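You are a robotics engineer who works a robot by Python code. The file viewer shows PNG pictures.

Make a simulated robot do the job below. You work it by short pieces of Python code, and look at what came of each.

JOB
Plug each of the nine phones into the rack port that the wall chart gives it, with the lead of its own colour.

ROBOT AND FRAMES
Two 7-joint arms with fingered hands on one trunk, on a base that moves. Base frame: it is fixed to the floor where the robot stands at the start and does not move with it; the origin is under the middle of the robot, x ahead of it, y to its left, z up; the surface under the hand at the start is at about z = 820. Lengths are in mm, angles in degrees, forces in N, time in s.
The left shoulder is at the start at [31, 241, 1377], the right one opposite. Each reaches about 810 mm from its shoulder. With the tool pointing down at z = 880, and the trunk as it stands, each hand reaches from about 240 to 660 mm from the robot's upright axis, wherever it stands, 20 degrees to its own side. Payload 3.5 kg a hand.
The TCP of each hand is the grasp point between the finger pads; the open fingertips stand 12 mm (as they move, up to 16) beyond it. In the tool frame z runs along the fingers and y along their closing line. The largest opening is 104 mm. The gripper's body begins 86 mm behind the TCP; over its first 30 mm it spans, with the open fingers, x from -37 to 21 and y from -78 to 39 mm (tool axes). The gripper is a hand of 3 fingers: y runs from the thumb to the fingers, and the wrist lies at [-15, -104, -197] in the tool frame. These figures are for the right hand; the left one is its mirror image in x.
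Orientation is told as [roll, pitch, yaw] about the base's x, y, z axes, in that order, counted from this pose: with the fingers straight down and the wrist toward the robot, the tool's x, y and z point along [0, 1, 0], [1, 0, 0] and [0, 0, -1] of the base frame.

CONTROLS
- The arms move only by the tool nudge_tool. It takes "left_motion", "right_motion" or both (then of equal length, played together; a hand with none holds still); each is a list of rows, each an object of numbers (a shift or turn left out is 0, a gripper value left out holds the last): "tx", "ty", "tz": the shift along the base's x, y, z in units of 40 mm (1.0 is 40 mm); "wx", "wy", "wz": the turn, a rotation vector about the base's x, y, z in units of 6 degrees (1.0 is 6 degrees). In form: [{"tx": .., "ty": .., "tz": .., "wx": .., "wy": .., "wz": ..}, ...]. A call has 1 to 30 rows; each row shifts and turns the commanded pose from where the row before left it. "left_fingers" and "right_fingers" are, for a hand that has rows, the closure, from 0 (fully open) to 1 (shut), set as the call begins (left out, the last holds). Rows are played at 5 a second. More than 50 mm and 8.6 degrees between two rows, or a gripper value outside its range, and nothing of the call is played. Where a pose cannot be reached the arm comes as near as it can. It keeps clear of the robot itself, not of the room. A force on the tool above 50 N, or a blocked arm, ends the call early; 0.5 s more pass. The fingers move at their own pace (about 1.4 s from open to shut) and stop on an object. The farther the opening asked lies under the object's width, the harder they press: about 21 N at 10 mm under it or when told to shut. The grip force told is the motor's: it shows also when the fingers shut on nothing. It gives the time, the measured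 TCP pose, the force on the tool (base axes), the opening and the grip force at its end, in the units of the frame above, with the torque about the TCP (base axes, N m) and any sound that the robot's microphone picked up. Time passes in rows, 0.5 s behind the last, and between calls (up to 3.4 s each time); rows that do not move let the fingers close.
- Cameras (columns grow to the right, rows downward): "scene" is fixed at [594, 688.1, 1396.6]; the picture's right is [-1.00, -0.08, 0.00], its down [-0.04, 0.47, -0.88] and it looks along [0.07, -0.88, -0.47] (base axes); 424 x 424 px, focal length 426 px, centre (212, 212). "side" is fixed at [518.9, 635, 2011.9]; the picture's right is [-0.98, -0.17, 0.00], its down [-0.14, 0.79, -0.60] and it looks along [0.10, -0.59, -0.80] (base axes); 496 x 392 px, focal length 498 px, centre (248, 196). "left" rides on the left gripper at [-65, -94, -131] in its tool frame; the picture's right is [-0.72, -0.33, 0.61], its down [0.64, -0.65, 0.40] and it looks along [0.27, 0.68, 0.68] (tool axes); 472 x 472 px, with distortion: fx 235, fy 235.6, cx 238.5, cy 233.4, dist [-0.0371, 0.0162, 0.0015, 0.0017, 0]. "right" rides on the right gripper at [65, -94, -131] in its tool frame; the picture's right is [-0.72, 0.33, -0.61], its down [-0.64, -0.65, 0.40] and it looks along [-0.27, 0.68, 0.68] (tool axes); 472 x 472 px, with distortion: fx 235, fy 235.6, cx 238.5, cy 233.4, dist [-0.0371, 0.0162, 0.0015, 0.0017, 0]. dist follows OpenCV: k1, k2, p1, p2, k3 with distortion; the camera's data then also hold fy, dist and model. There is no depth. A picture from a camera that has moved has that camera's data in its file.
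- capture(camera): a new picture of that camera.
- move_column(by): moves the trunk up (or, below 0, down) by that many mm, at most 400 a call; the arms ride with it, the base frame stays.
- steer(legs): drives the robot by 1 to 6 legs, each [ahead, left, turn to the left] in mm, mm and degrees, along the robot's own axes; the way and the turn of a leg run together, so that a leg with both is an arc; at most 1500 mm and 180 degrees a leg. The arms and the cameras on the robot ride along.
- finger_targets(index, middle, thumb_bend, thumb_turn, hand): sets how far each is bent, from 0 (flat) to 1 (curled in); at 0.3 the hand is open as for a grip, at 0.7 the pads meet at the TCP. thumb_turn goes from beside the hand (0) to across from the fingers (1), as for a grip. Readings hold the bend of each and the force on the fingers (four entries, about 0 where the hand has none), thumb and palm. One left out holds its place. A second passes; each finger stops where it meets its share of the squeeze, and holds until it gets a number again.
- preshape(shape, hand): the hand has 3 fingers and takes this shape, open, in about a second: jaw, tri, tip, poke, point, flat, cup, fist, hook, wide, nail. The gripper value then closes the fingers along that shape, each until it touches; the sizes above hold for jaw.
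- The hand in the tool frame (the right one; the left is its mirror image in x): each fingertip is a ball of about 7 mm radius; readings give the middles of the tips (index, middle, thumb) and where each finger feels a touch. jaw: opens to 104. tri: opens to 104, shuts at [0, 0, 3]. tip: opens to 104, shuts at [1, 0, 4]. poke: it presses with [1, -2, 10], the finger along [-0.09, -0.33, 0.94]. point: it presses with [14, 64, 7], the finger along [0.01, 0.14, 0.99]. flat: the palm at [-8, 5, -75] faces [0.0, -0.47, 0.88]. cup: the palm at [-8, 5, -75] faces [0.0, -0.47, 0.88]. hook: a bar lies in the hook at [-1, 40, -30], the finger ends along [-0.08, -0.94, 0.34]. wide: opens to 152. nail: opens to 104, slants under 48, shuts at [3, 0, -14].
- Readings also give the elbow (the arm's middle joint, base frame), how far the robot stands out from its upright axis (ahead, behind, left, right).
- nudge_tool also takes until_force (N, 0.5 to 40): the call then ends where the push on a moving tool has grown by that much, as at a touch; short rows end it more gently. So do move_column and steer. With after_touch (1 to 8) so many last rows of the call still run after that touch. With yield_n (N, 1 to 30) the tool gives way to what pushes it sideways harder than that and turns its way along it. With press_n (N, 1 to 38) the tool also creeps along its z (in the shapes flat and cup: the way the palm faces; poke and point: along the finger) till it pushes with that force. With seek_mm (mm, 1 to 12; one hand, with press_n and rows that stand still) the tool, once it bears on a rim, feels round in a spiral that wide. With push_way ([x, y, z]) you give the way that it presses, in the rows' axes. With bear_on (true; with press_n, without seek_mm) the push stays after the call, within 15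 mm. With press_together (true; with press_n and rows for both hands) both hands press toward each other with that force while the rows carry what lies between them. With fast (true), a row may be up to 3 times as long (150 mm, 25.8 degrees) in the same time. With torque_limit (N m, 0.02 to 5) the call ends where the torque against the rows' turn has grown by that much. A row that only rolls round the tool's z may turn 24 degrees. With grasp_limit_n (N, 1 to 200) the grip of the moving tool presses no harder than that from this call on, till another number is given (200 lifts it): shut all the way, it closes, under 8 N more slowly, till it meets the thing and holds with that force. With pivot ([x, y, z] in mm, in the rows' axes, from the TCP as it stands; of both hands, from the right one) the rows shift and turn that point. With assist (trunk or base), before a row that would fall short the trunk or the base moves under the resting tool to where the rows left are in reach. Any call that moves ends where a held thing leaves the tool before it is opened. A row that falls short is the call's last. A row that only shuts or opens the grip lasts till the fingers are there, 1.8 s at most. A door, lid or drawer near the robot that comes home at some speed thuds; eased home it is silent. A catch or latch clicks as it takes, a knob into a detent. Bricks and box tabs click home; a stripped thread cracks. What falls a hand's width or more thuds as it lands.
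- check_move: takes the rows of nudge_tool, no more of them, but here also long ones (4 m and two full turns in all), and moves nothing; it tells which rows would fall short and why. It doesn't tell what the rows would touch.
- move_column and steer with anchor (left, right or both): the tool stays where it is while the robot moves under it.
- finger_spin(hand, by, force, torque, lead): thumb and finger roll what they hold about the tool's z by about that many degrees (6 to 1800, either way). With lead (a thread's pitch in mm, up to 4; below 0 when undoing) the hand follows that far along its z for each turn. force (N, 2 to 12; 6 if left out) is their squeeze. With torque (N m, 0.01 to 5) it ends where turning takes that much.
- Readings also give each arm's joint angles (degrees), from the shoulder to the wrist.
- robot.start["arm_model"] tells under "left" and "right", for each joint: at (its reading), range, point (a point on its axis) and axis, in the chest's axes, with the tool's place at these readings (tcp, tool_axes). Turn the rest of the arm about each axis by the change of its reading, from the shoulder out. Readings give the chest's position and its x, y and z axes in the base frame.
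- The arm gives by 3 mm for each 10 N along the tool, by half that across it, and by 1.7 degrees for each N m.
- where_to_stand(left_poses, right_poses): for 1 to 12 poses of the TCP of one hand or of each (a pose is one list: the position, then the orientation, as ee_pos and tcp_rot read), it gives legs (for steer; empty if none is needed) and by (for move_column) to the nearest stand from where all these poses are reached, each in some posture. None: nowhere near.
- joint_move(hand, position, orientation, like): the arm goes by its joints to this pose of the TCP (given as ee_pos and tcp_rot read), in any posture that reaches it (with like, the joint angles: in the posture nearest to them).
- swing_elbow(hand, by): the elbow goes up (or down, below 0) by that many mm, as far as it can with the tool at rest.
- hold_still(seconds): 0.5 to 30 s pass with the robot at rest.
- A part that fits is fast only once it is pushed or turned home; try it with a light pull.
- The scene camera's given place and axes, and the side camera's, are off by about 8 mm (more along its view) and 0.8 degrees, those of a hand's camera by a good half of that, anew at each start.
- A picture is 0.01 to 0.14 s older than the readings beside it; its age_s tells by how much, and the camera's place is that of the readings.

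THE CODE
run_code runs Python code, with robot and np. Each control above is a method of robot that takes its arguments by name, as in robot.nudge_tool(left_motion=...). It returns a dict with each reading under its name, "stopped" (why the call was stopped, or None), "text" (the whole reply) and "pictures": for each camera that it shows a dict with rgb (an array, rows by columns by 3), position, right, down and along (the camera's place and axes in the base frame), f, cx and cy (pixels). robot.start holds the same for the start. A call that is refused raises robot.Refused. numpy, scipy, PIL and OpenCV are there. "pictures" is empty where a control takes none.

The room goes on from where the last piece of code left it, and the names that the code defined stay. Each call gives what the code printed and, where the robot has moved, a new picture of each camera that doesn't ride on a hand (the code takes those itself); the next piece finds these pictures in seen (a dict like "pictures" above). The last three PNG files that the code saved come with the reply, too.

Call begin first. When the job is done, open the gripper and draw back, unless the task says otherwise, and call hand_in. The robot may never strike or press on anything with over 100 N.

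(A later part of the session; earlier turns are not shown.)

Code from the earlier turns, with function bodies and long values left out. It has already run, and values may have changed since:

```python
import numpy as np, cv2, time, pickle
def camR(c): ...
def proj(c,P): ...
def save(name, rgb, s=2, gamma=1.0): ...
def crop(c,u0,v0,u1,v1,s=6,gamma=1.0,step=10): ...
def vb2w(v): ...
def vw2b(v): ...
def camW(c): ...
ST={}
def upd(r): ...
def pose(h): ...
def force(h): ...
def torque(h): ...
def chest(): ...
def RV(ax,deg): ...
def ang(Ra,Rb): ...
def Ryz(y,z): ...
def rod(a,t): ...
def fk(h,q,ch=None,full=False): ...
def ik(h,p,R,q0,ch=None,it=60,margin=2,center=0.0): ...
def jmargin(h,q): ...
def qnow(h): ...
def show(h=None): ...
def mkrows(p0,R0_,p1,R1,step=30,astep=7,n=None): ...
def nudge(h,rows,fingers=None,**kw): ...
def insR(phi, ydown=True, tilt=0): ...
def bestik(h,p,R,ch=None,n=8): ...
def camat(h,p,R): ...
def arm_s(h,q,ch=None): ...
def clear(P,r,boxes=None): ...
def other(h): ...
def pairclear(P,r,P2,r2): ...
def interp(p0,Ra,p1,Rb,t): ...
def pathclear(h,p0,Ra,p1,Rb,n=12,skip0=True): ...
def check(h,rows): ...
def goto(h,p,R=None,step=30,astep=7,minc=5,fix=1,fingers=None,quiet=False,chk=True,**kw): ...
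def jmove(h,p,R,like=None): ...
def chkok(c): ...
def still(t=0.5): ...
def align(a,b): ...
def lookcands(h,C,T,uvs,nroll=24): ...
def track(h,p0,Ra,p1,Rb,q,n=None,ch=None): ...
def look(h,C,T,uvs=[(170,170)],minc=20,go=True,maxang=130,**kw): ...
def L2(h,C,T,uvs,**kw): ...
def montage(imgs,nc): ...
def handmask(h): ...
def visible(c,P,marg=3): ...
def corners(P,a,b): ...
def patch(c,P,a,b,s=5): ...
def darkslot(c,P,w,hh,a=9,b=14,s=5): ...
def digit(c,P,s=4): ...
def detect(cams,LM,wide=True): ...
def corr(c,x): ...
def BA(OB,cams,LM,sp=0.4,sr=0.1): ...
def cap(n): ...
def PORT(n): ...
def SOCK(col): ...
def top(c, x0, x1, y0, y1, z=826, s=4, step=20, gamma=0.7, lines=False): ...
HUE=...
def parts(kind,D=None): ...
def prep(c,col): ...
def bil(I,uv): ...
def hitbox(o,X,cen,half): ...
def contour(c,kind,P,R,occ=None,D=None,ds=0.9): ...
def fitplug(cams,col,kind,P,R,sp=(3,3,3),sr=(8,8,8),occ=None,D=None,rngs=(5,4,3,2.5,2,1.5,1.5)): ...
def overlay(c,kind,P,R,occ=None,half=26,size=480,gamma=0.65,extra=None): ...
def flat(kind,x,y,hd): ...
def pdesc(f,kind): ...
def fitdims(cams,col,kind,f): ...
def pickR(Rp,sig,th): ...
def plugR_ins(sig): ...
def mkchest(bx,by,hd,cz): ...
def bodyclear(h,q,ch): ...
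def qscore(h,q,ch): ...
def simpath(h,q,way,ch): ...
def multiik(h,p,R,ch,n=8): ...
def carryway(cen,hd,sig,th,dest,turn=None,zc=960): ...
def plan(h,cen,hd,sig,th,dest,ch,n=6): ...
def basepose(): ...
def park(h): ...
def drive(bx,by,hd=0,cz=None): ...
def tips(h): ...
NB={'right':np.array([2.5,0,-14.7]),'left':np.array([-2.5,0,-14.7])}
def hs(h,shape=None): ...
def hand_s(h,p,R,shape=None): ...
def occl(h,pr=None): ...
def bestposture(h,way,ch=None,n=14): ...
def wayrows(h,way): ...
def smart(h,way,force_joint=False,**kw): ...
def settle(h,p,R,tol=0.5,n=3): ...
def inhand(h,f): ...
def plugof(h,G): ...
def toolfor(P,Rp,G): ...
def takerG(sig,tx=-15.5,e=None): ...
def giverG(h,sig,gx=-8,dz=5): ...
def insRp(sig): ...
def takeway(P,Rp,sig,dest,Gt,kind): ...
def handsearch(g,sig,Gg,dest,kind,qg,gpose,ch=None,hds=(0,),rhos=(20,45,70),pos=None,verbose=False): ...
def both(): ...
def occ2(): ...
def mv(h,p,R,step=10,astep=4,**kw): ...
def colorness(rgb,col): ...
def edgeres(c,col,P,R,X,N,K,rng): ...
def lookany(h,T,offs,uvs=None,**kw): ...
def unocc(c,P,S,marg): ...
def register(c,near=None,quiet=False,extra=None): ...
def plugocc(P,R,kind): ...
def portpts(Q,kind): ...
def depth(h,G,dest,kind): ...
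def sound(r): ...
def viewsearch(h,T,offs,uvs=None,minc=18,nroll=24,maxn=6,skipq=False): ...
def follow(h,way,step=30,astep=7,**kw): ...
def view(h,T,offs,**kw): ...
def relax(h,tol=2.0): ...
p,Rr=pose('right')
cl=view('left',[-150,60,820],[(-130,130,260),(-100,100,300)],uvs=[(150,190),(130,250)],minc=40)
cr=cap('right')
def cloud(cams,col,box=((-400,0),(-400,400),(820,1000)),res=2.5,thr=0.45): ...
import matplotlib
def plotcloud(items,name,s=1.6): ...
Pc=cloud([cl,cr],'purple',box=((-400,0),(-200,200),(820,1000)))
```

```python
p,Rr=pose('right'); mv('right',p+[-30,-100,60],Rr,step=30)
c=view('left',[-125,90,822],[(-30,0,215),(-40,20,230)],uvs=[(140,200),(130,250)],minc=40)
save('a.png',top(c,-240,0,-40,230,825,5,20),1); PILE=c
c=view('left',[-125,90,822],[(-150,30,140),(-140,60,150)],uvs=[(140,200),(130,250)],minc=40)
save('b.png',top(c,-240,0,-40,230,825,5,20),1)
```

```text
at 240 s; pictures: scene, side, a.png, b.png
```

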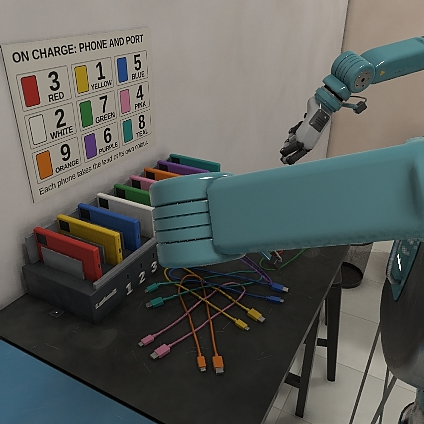

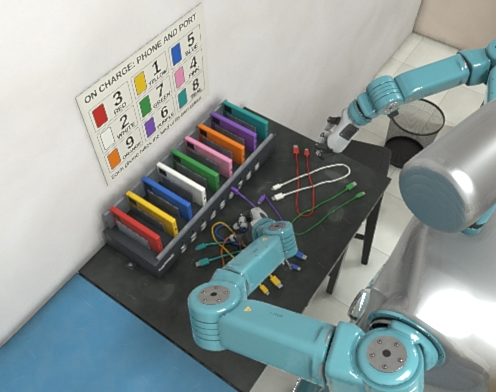

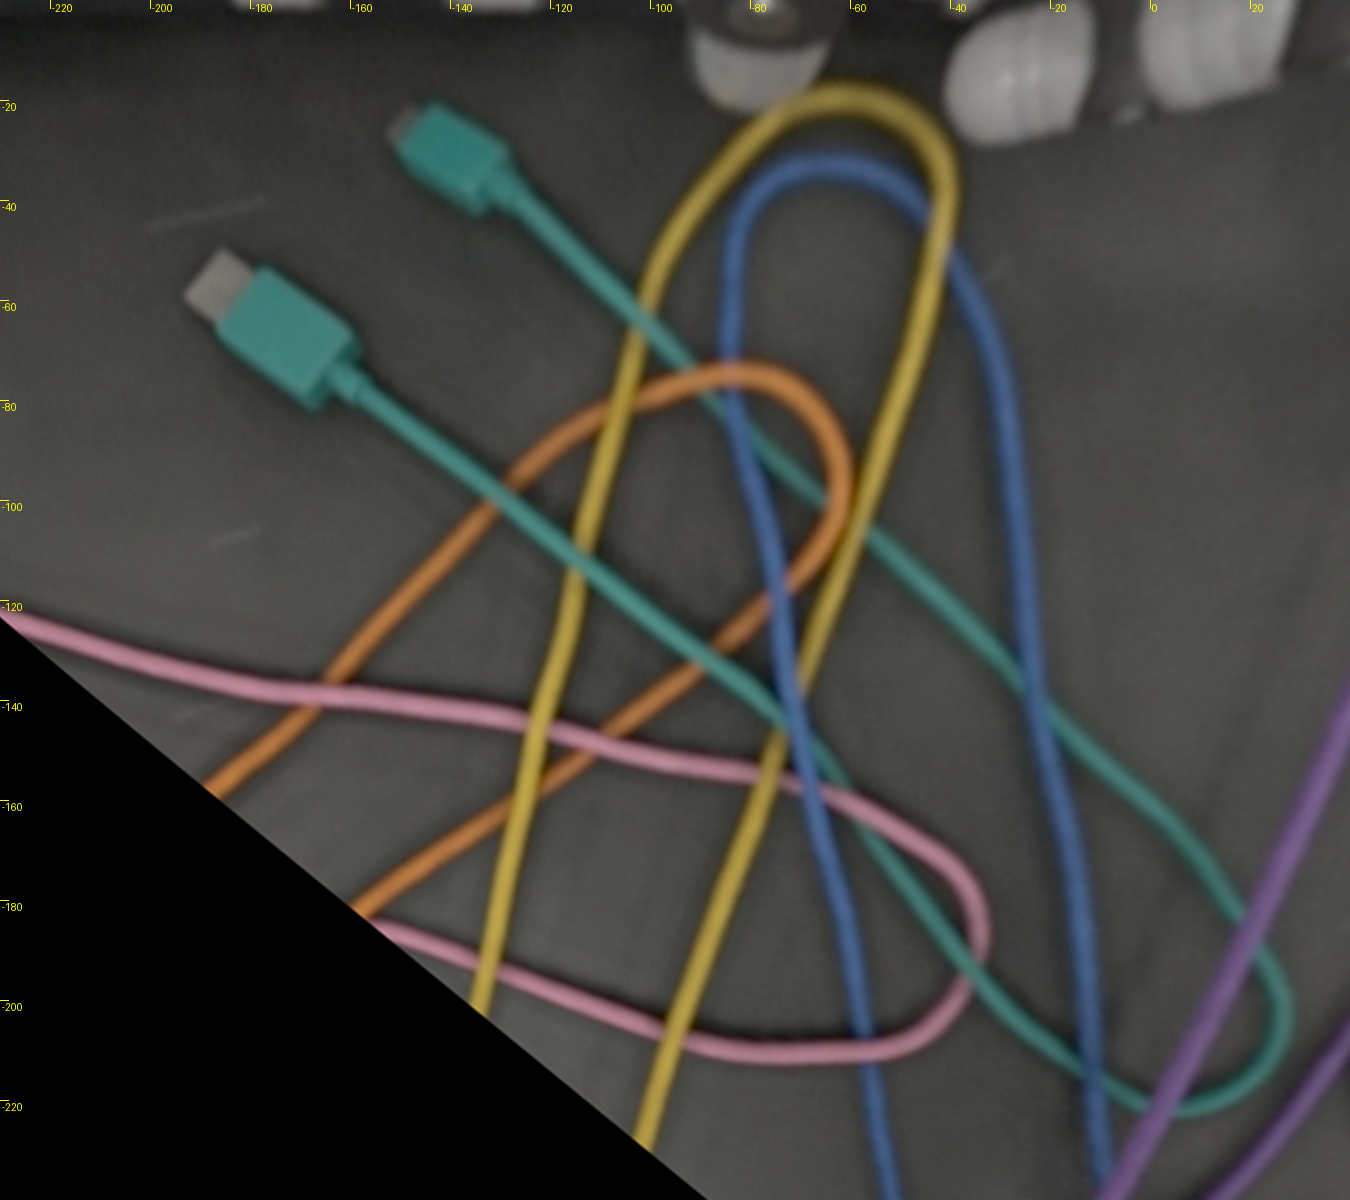

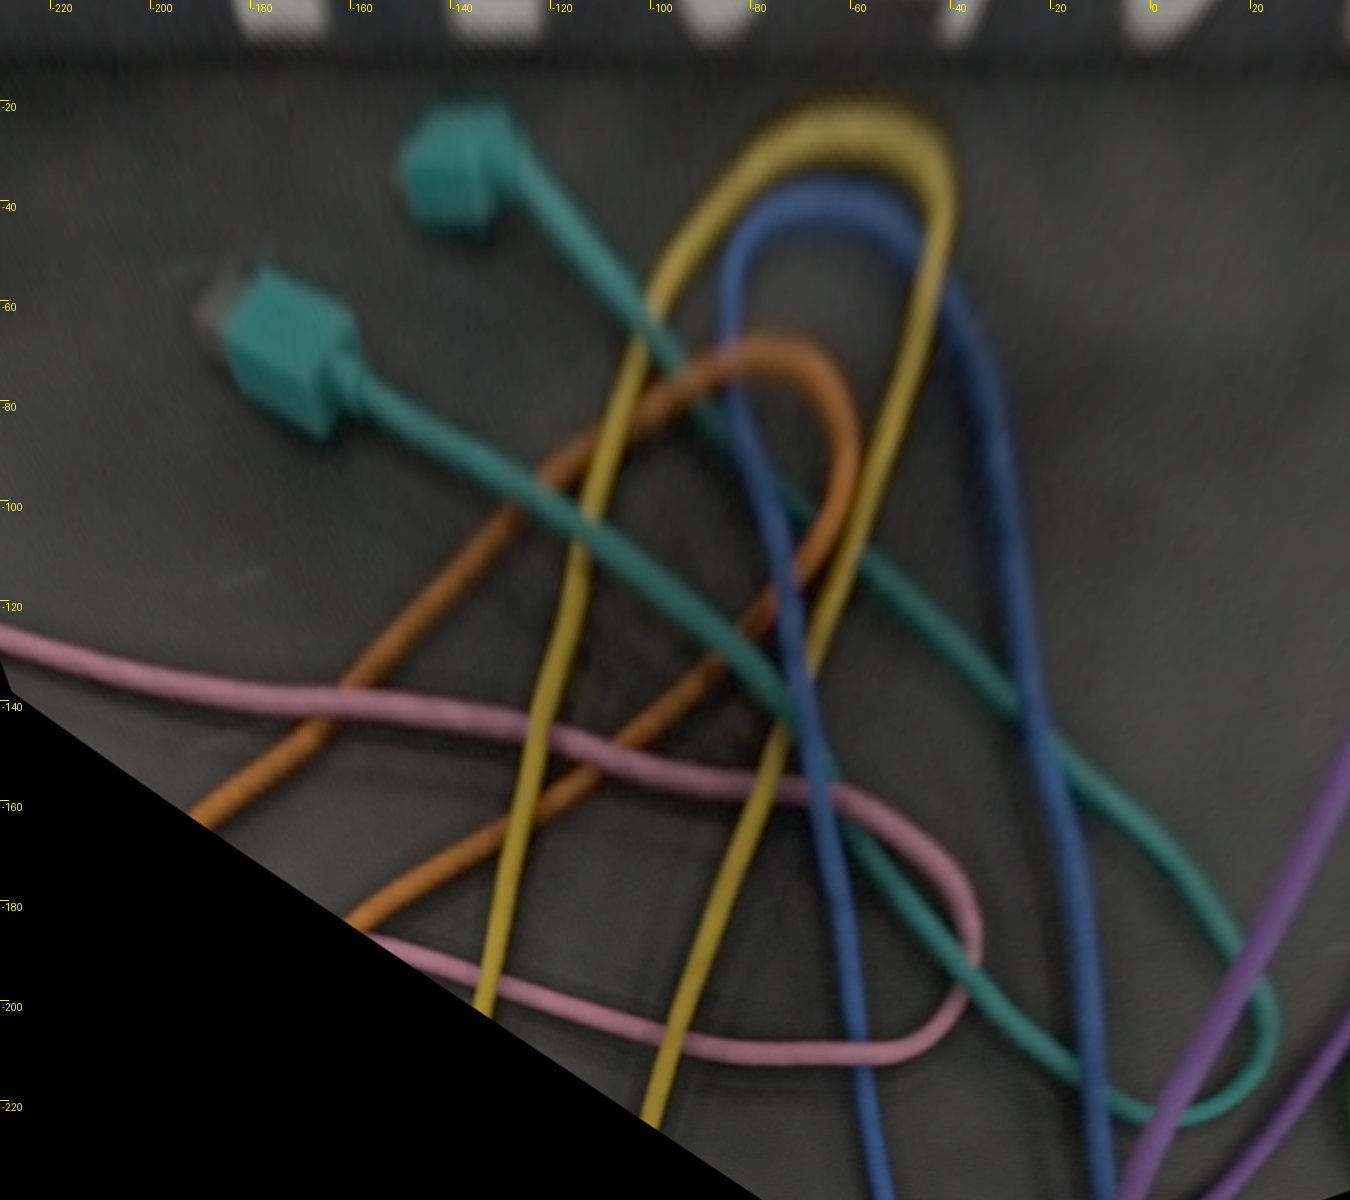

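```python
p,Rr=pose('left'); mv('left',p+[-30,120,90],Rr,step=30)
def cordR(hd,th=0): 
    # closing line (tool y) along heading hd
    y=RV([0,0,1],hd)@np.array([1.,0,0]); return Ryz(y,[0,0,-1])
Rg=cordR(50); g=np.array([-237,-340,828.]); pg=g-Rg@NB['right']
smart('right',[(pg+[0,0,120],Rg),(pg,Rg),(pg+[0,0,330],Rg)],fingers=0.85)
goto('right',pg+Rg@[-35,0,0]+[0,0,35],Rg); still(); show('right')
c=cap('right'); save('a.png',top(c,-290,-170,-400,-270,822,6,10,lines=True),1)
```

```text
OFF right [-1.3 -0.1 -2.2] 0.2
right p [-209.6 -364.   846.1] y [0.65 0.76 0.  ] z [-0.  0. -1.] F [-0.5 -0.1  0.2] w 14.9 gf 0.0 q [  76.   73. -116.   74.  -26.   34.   86.]
at 247 s; pictures: scene, side, a.png
```

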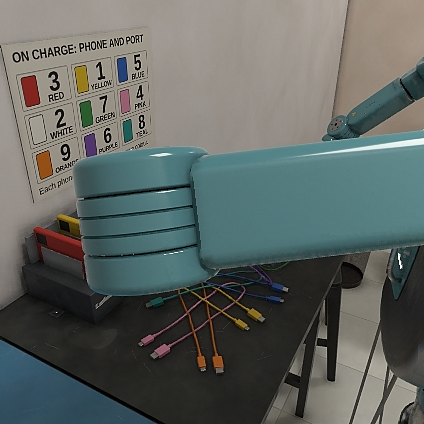

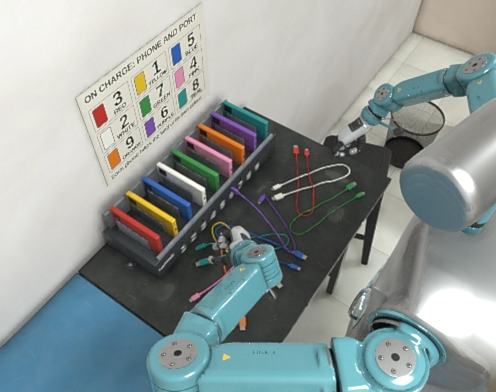

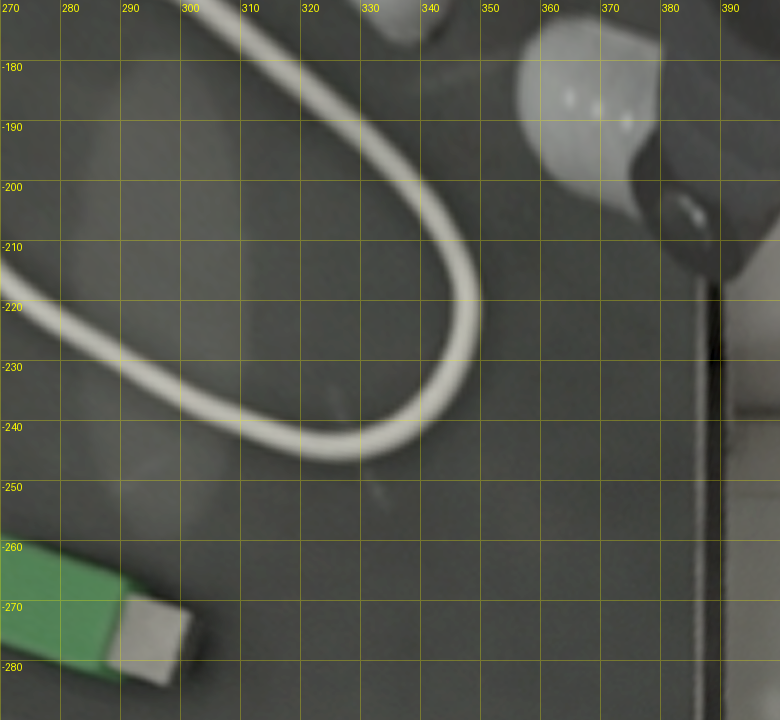

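```python
lib13 = r'''
def mv(h,p,R=None,step=10,astep=4,**kw):
    p0,Ra=pose(h); rows=mkrows(p0,Ra,np.asarray(p,float),Ra if R is None else R,step,astep)
    for i in range(0,len(rows),30):
        r=nudge(h,rows[i:i+30],**kw)
        if r['stopped']: print('STOPPED',r['stopped']); break
    return r
def rel(h,d,**kw): return mv(h,pose(h)[0]+np.array(d,float),**kw)
def settle(h,p,R,tol=0.8,n=2):
    for k in range(n):
        still(0.5); p0,Ra=pose(h)
        if np.linalg.norm(p0-p)<tol and ang(Ra,R)<0.5: return (p0-p).round(1)
        nudge(h,mkrows(p0,Ra,p0+0.8*(p-p0),R,step=10,astep=3))
    still(0.5); return (pose(h)[0]-p).round(1)
def nailpick(h,g,Rg,opening,limit,press=3,lift=32):
    g=np.array(g,float); g[2]=828; pg=g-Rg@NB[h]; fg=1-opening/103.5
    mv(h,pg+[0,0,22],Rg,step=15,fingers=fg); mv(h,pg+[0,0,5],Rg,step=6); e=settle(h,pg+[0,0,5],Rg)
    r=nudge(h,[{}]*9,press_n=press); t=tips(h)
    print(' down: err',e,'tip z',t[[0,2],2].round(1),'F',force(h).round(1),'touch',r.get(h+'_touch'),r['stopped'] or '')
    r=nudge(h,[{}]*10,fingers=1.0,press_n=press,grasp_limit_n=limit); t=tips(h)
    print(' shut: w',ST[h+'_grip_width'],'gf',ST[h+'_gripper_force'],'tip z',t[[0,2],2].round(1),'touch',r.get(h+'_touch'),r['stopped'] or '')
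    p0=pose(h)[0]
    if lift:
        r=rel(h,[0,0,lift],step=8); r=still()
        print(' up: w',ST[h+'_grip_width'],'gf',ST[h+'_gripper_force'],'touch',r.get(h+'_touch'))
    return pose(h)[0]-p0
'''
open('lib13.py','w').write(lib13); exec(lib13)
nailpick('right',[-236.7,-341.3,0],Rg,14,12,lift=40)
c=cap('right'); save('a.png',c['rgb'],2,0.75); save('b.png',crop(c,190,230,300,340,7,0.7),1)
```

```text
down: err [0.2 0.7 0.3] tip z [827.5 827.9] F [-0.3 -0.6  2.4] touch [[6.5, 16.1, -7.1], None, [3.5, -14.7, -6.2]] 
 shut: w 0.0 gf 11.9 tip z [827.8 827.8] touch [None, None, [0.6, -3.7, -5.8]] 
 up: w 0.0 gf 12.1 touch None
at 258 s; pictures: scene, side, a.png, b.png
```

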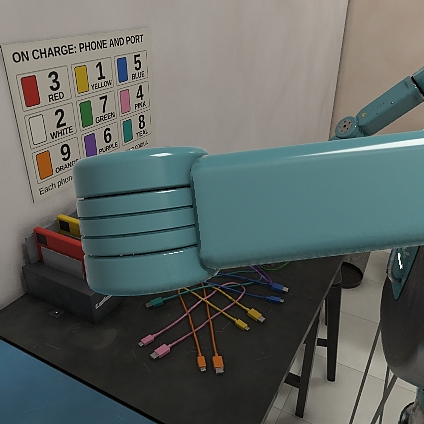

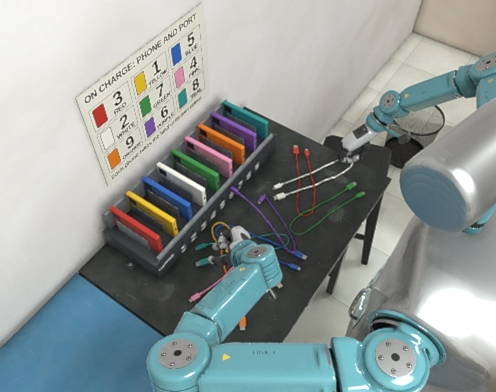

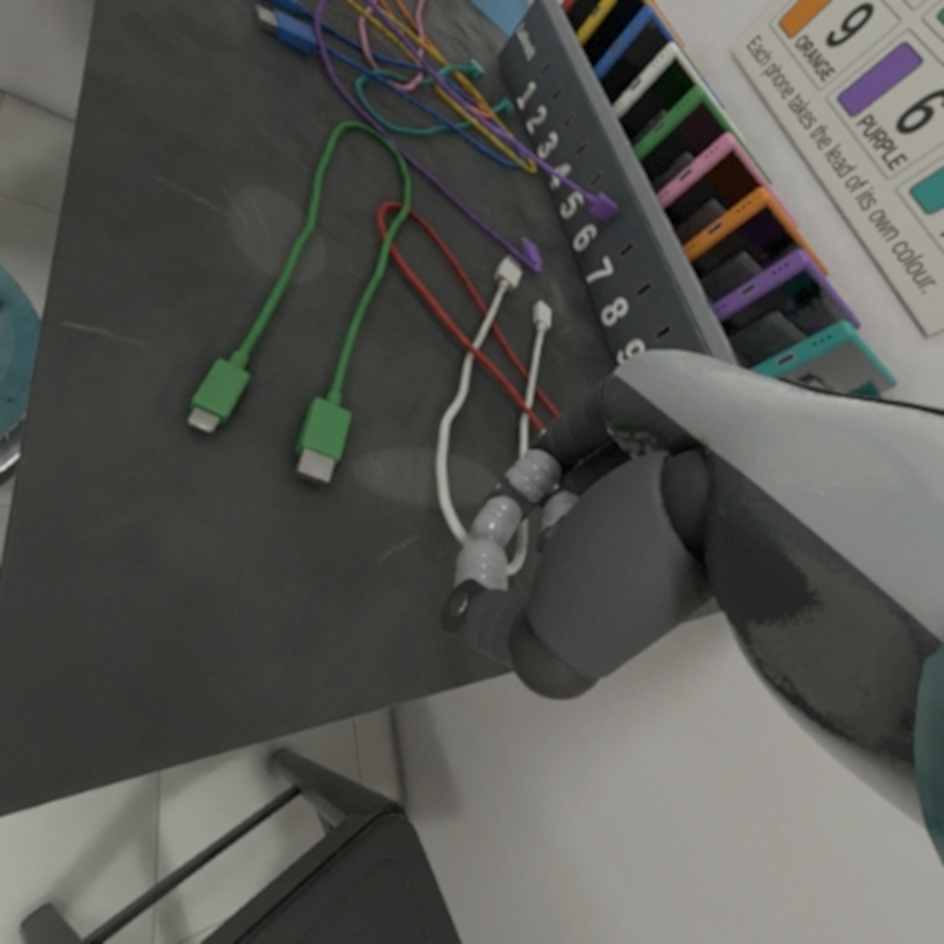

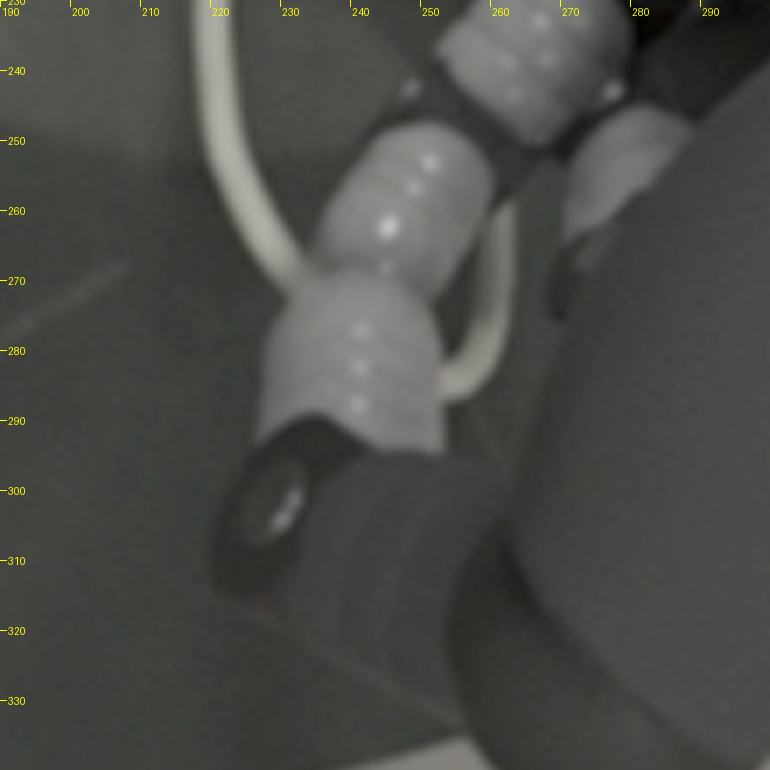

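```python
rel('right',[0,0,130],step=8); still(); c=cap('right'); sd=cap('side')
save('a.png',c['rgb'],2,0.75); save('b.png',crop(sd,240,90,420,260,5,0.8),1); show('right')
```

```text
right p [-233.9 -342.4  982.7] y [0.65 0.76 0.  ] z [ 0.01 -0.   -1.  ] F [-0.4 -0.2 -0.8] w 0.0 gf 12.3 q [  94.   92. -109.  100.  -61.   46.  121.]
at 262 s; pictures: scene, side, a.png, b.png
```

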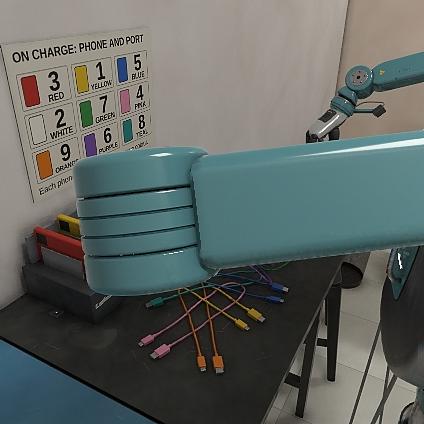

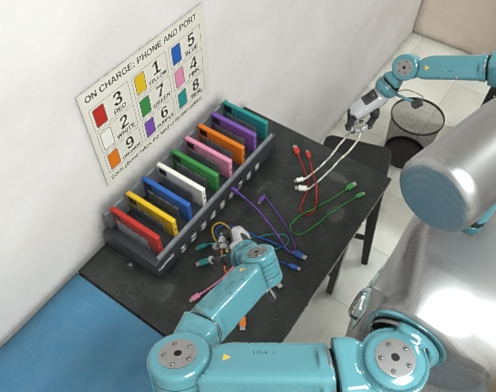

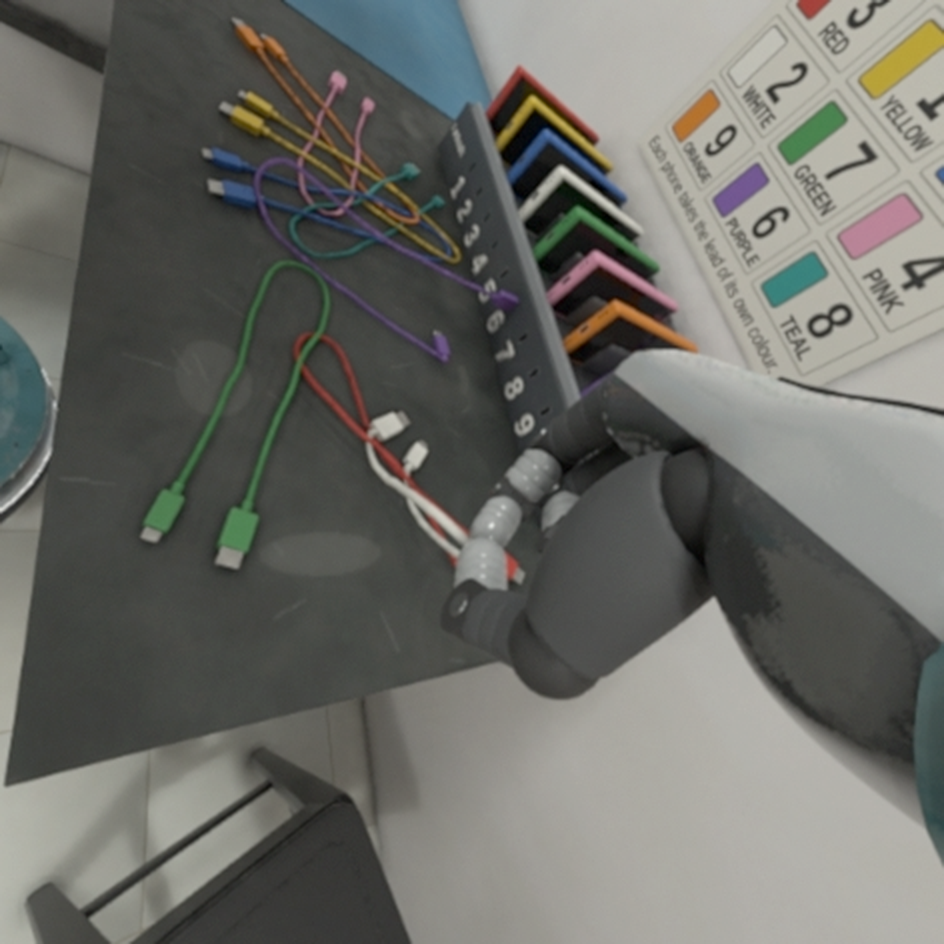

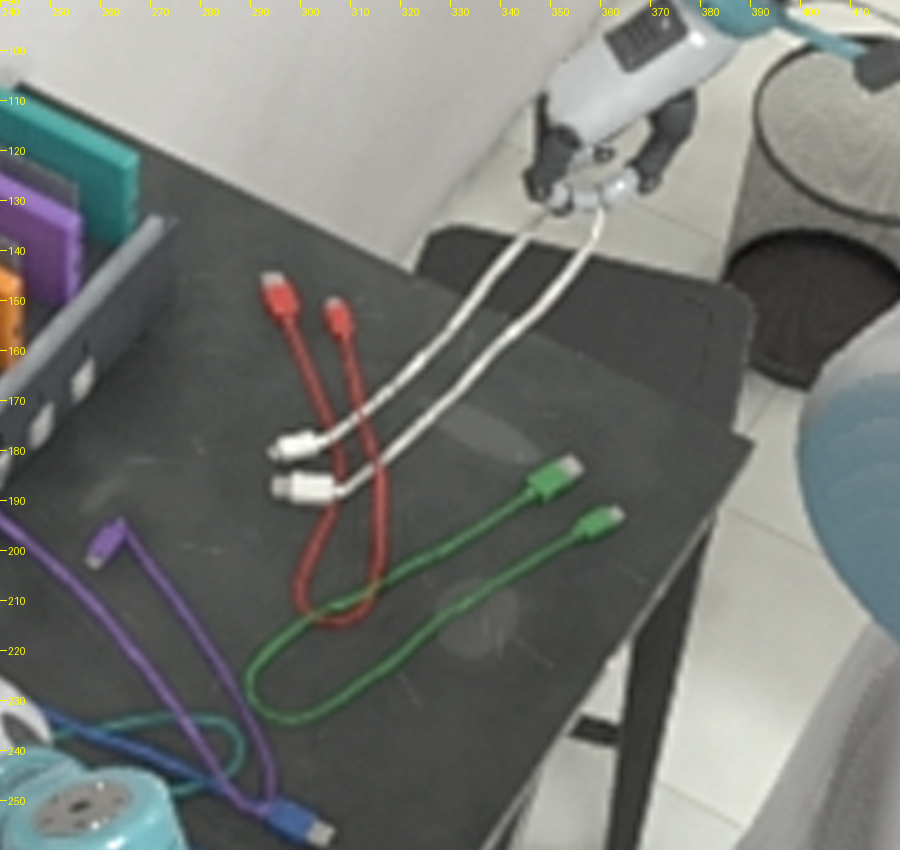

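```python
p,Rr=pose('right'); R2=RV(Rr[:,0],-25)@Rr; print(R2[:,2])
way=[(np.array([-215,-320,1130.]),R2)]; print(check('right',wayrows('right',way))['text'][:100])
follow('right',way,step=8,astep=2); still(1.5); c=cap('right'); sd=cap('side')
save('a.png',c['rgb'],2,0.75); save('b.png',crop(sd,240,60,420,260,5,0.8),1); show('right')
```

```text
[ 0.28  0.32 -0.9 ]
every row is in reach
right fingertips at the last pose, as now bent (base frame): [[413.0, -366.0, 
right p [-215.9 -320.3 1130. ] y [0.58 0.69 0.42] z [ 0.28  0.32 -0.91] F [ 0.9  0.1 -0.1] w 0.0 gf 11.8 q [102. 101. -98. 102. -37.  54. 112.]
at 268 s; pictures: scene, side, a.png, b.png
```

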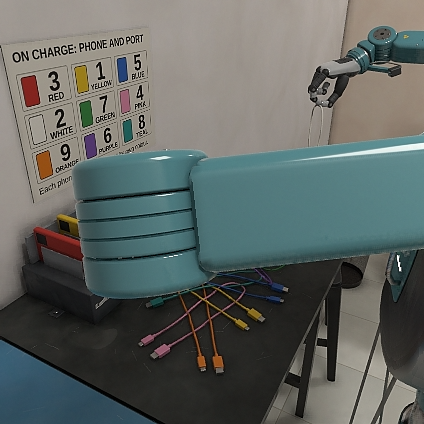

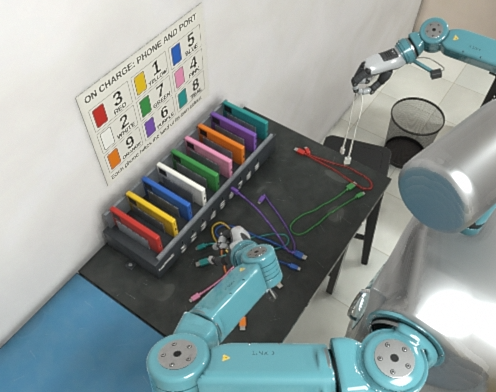

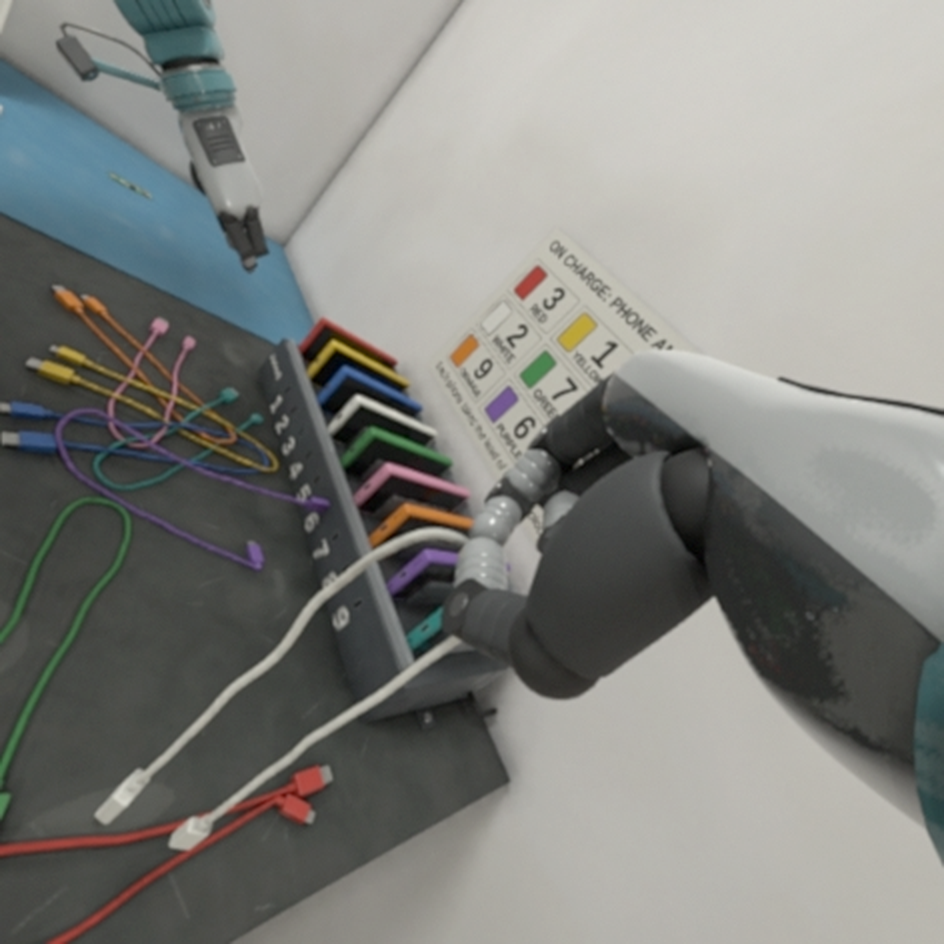

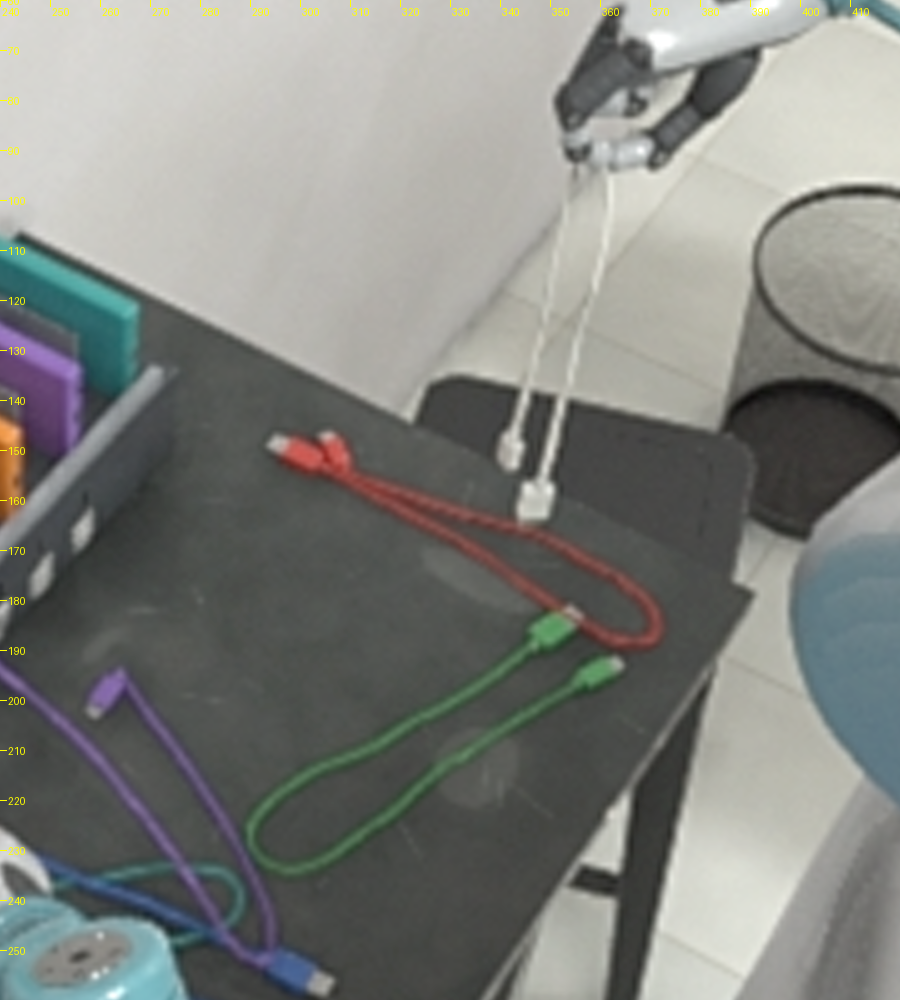

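```python
lib14 = r'''
def cordR(hd,pitch=0):
    y=RV([0,0,1],hd)@np.array([1.,0,0]); R=Ryz(y,[0,0,-1]); return RV(R[:,0],-pitch)@R
def layway(h,plugs,apex,hd,L=262,pitch0=25):
    plugs=np.array(plugs,float); apex=np.array(apex,float); D=np.linalg.norm(apex-plugs); u=(apex-plugs)/D; way=[]
    for a,pt in ((0,pitch0),(20,pitch0),(40,pitch0*.7),(60,pitch0*.3),(78,0),(90,0)):
        t=np.radians(a); xy=plugs+u*D*np.sin(t); z=830+(L+ (25 if a==0 else -8))*np.cos(t)
        R=cordR(hd,pt); way.append((np.r_[xy,z]-R@NB[h],R))
    return way
'''
open('lib14.py','w').write(lib14); exec(lib14)
way=layway('right',[-45,-135],[-222,-285],42)
way=[(way[0][0]+[0,0,20],way[0][1])]+way
print([w[0].round() for w in way]); print(check('right',wayrows('right',way))['text'][:200])
follow('right',way[:1],step=12,astep=3); still(2); follow('right',way[1:],step=10,astep=3)
nudge('right',[{}]*3,fingers=0.8); rel('right',[0,0,30],step=8); rel('right',[0,0,170],step=30); still()
c=cap('right'); save('a.png',top(c,-400,20,-400,100,823,2.2,40),1)
```

```text
[array([ -39., -133., 1124.]), array([ -39., -133., 1104.]), array([ -99., -184., 1055.]), array([-154., -230., 1011.]), array([-195., -265.,  942.]), array([-216., -284.,  868.]), array([-220., -287.,  815.])]
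every row is in reach
right fingertips at the last pose, as now bent (base frame): [[429.0, -331.0, 830.0], [426.0, -345.0, 875.0], [418.0, -336.0, 830.0]]
at 290 s; pictures: scene, side, a.png
```

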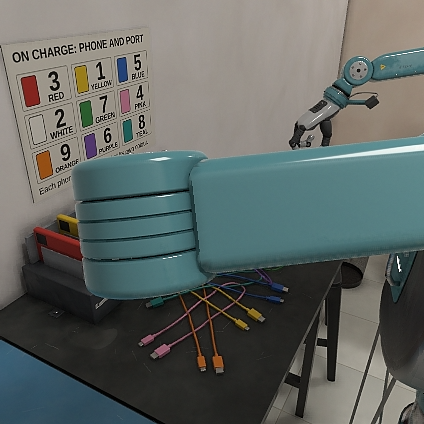

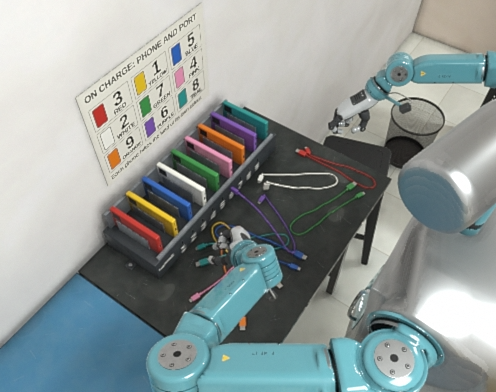

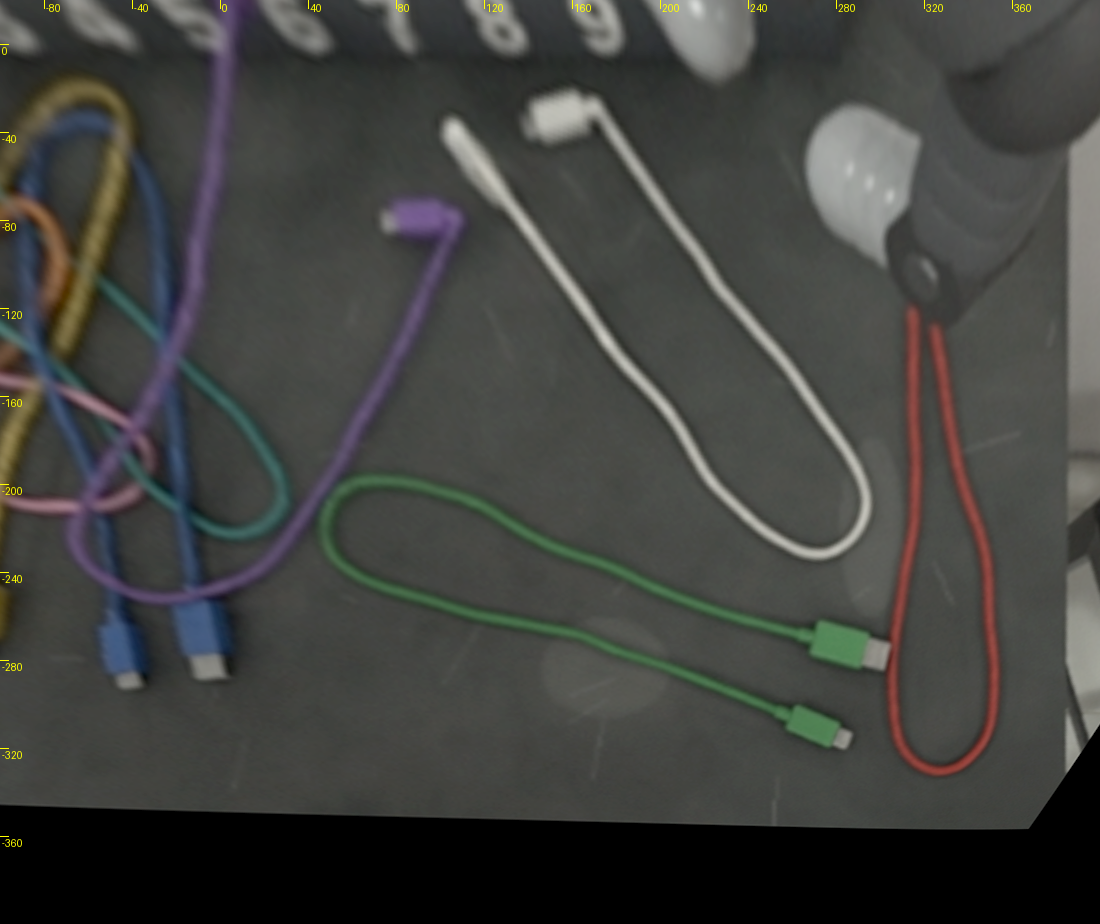

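```python
def shape(h,s,fg=None):
    if ST[h+'_shape']!=s: upd(robot.preshape(shape=s,hand=h))
    if fg is not None: nudge(h,[{}]*2,fingers=fg)
shape('left','nail',0.88)
Rg=cordR(-84); g=np.array([-85,26,828.]); pg=g-Rg@NB['left']
smart('left',[(pg+[0,0,150],Rg),(pg,Rg),(pg+[-60,30,320],cordR(-84,25))])
goto('left',pg+[35,0,50],Rg); still(); show('left')
c=cap('left'); save('a.png',top(c,-160,-10,-40,110,823,6,10,lines=True),1)
```

```text
Traceback (most recent call last):
  File "code53", line 6, in <module>
    smart('left',[(pg+[0,0,150],Rg),(pg,Rg),(pg+[-60,30,320],cordR(-84,25))])
    ~~~~~^^^^^^^^^^^^^^^^^^^^^^^^^^^^^^^^^^^^^^^^^^^^^^^^^^^^^^^^^^^^^^^^^^^^
Exception: no posture
at 294 s; pictures: scene, side
```

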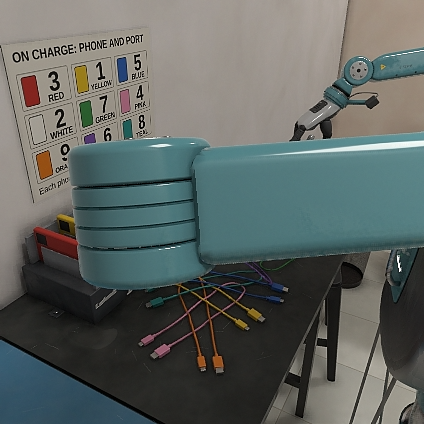

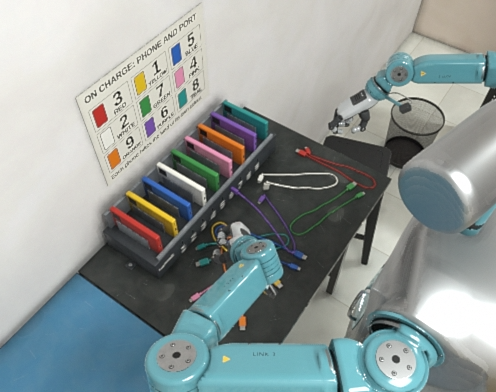

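```python
show()
rel('right',[-30,60,90],step=30); rel('left',[-30,0,60],step=30)
drive(-590,60,0,1225); show()
smart('left',[(pg+[0,0,150],Rg),(pg,Rg),(pg+[-60,30,320],cordR(-84,25))])
goto('left',pg+[35,0,50],Rg); still(); show('left')
c=cap('left'); save('a.png',top(c,-160,-10,-40,110,823,6,10,lines=True),1)
```

```text
left p [-143.5  206.9 1020.4] y [ 0.35 -0.93 -0.07] z [ 0.65  0.3  -0.7 ] F [ 0.1 -0.3 -0.4] w 11.7 gf 0.1 q [  94.   40. -111.  128.   20.  -61.   27.]
right p [-220.8 -287.7 1017. ] y [0.74 0.67 0.  ] z [-0.  0. -1.] F [-0.7 -0.9 -0.6] w 21.5 gf 0.0 q [  94.   92. -102.  113.  -77.   45.  151.]
base [-591.4   55.7    0.5] chest [-555.   60. 1227.]
left p [-146.5  168.8 1027.7] y [ 0.35 -0.93 -0.07] z [ 0.64  0.3  -0.7 ] F [-0.1 -0.2 -0.2] w 11.7 gf 0.0 q [ 72.  42. -74. 140.  28. -82.   5.]
right p [-225.9 -266.6 1053.3] y [0.74 0.67 0.  ] z [ 0.  0. -1.] F [-0.2  0.4  0.3] w 21.5 gf 0.1 q [ 60.  98. -51. 131. -78.  52. 171.]
left p [-48.   26.8 862.5] y [ 0.11 -0.99 -0.  ] z [ 0.  0. -1.] F [0.4 0.5 0.5] w 11.7 gf 0.1 q [ 68.   5. -67.  53.  82. -61. -49.]
at 304 s; pictures: scene, side, a.png
```

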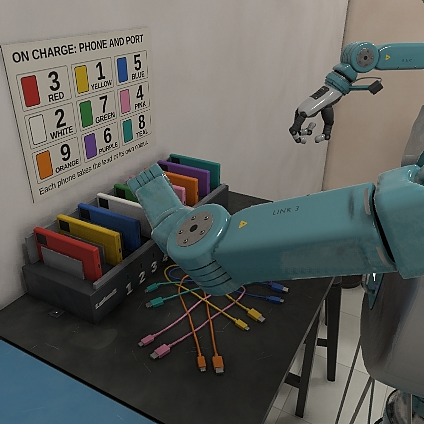

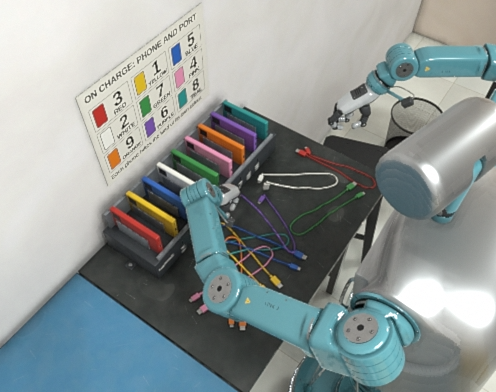

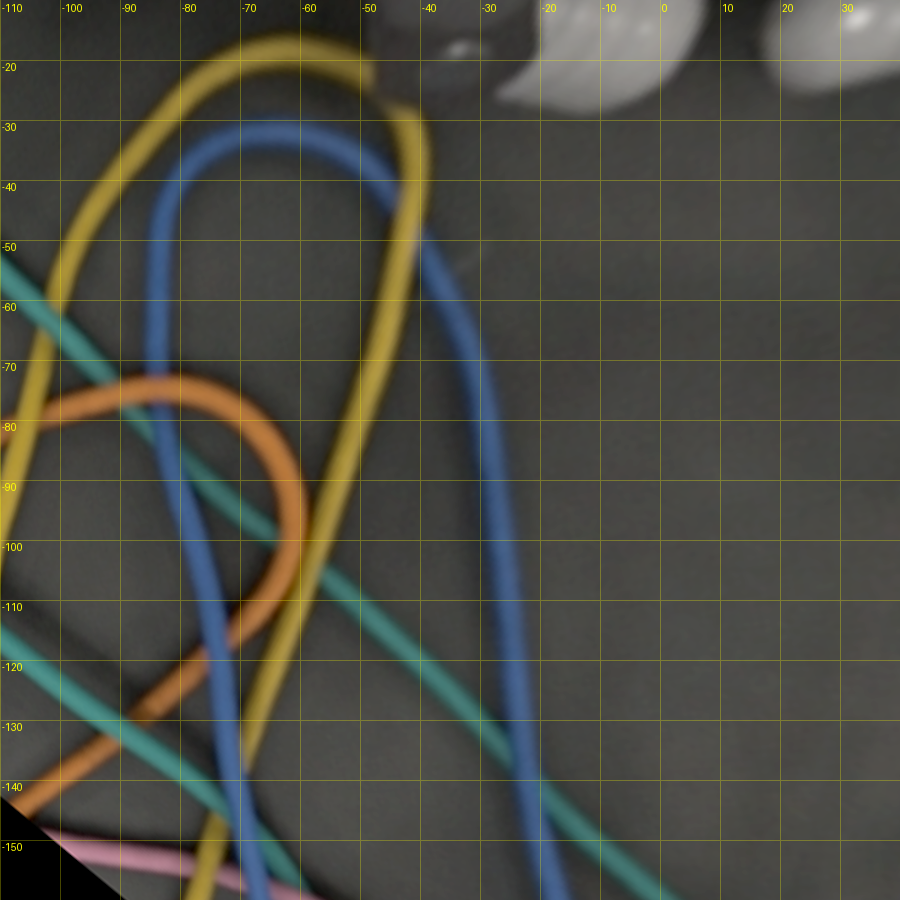

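```python
nailpick('left',[-80,28.5,0],Rg,12,14,lift=40)
rel('left',[-15,0,60],step=8); still()
c=cap('left'); cr=cap('right'); save('a.png',montage([c['rgb'],cr['rgb']],2),1.7,0.75)
```

```text
down: err [ 1.8 -1.2  0.6] tip z [826.4 827.4] F [0.2 0.4 2.5] touch [[-6.3, 15.9, -7.1], None, None] 
 shut: w 0.0 gf 14.3 tip z [827. 828.] touch [[-8.6, 7.3, -6.6], None, None] 
 up: w 0.0 gf 13.7 touch None
at 318 s; pictures: scene, side, a.png
```

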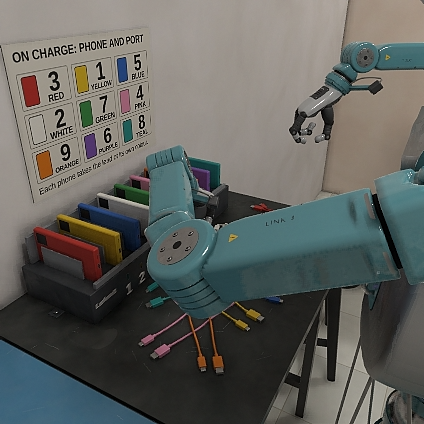

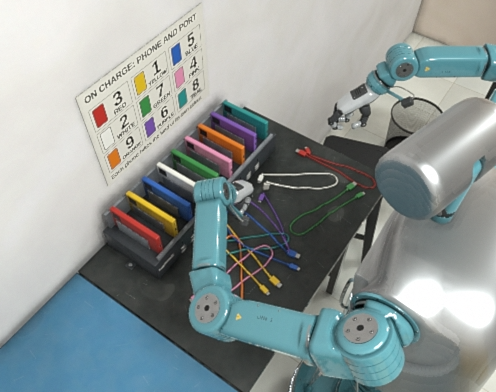

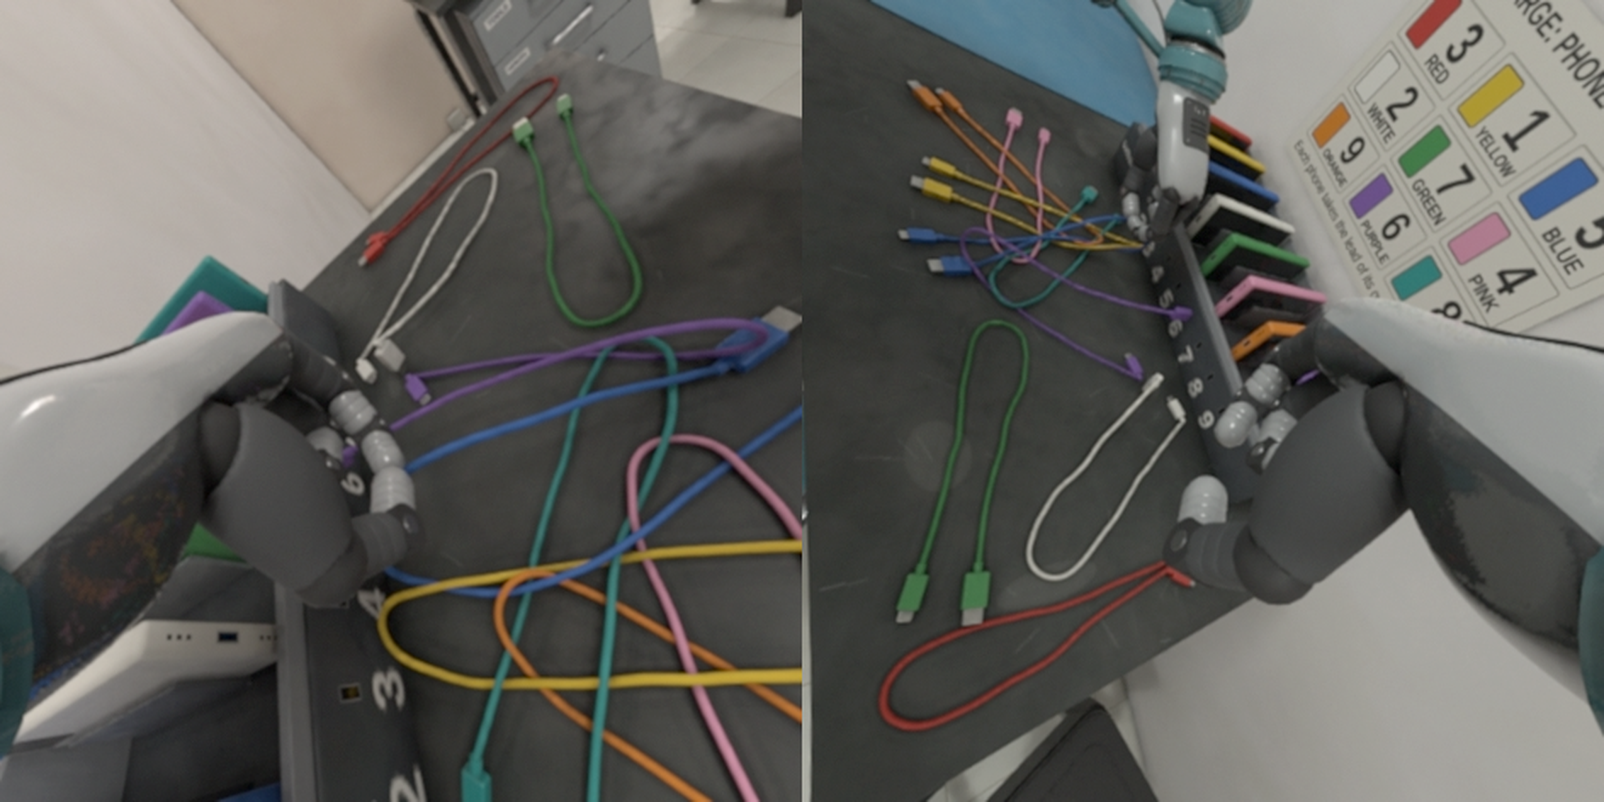

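```python
ims=[]
for P_,pt in (([-95,35,1010],10),([-95,35,1100],20),([-100,35,1190],30)):
    R_=cordR(-84,pt); follow('left',[(np.array(P_,float),R_)],step=7,astep=2); still(0.8)
    ims.append(cap('right')['rgb']); print(force('left').round(1))
ims.append(cap('left')['rgb'])
save('a.png',montage(ims,2),1.5,0.75)
```

```text
[-0.4 -0.7 -0.2]
[-0.  -0.4 -0.2]
[-0.7  0.4  0.3]
at 330 s; pictures: scene, side, a.png
```

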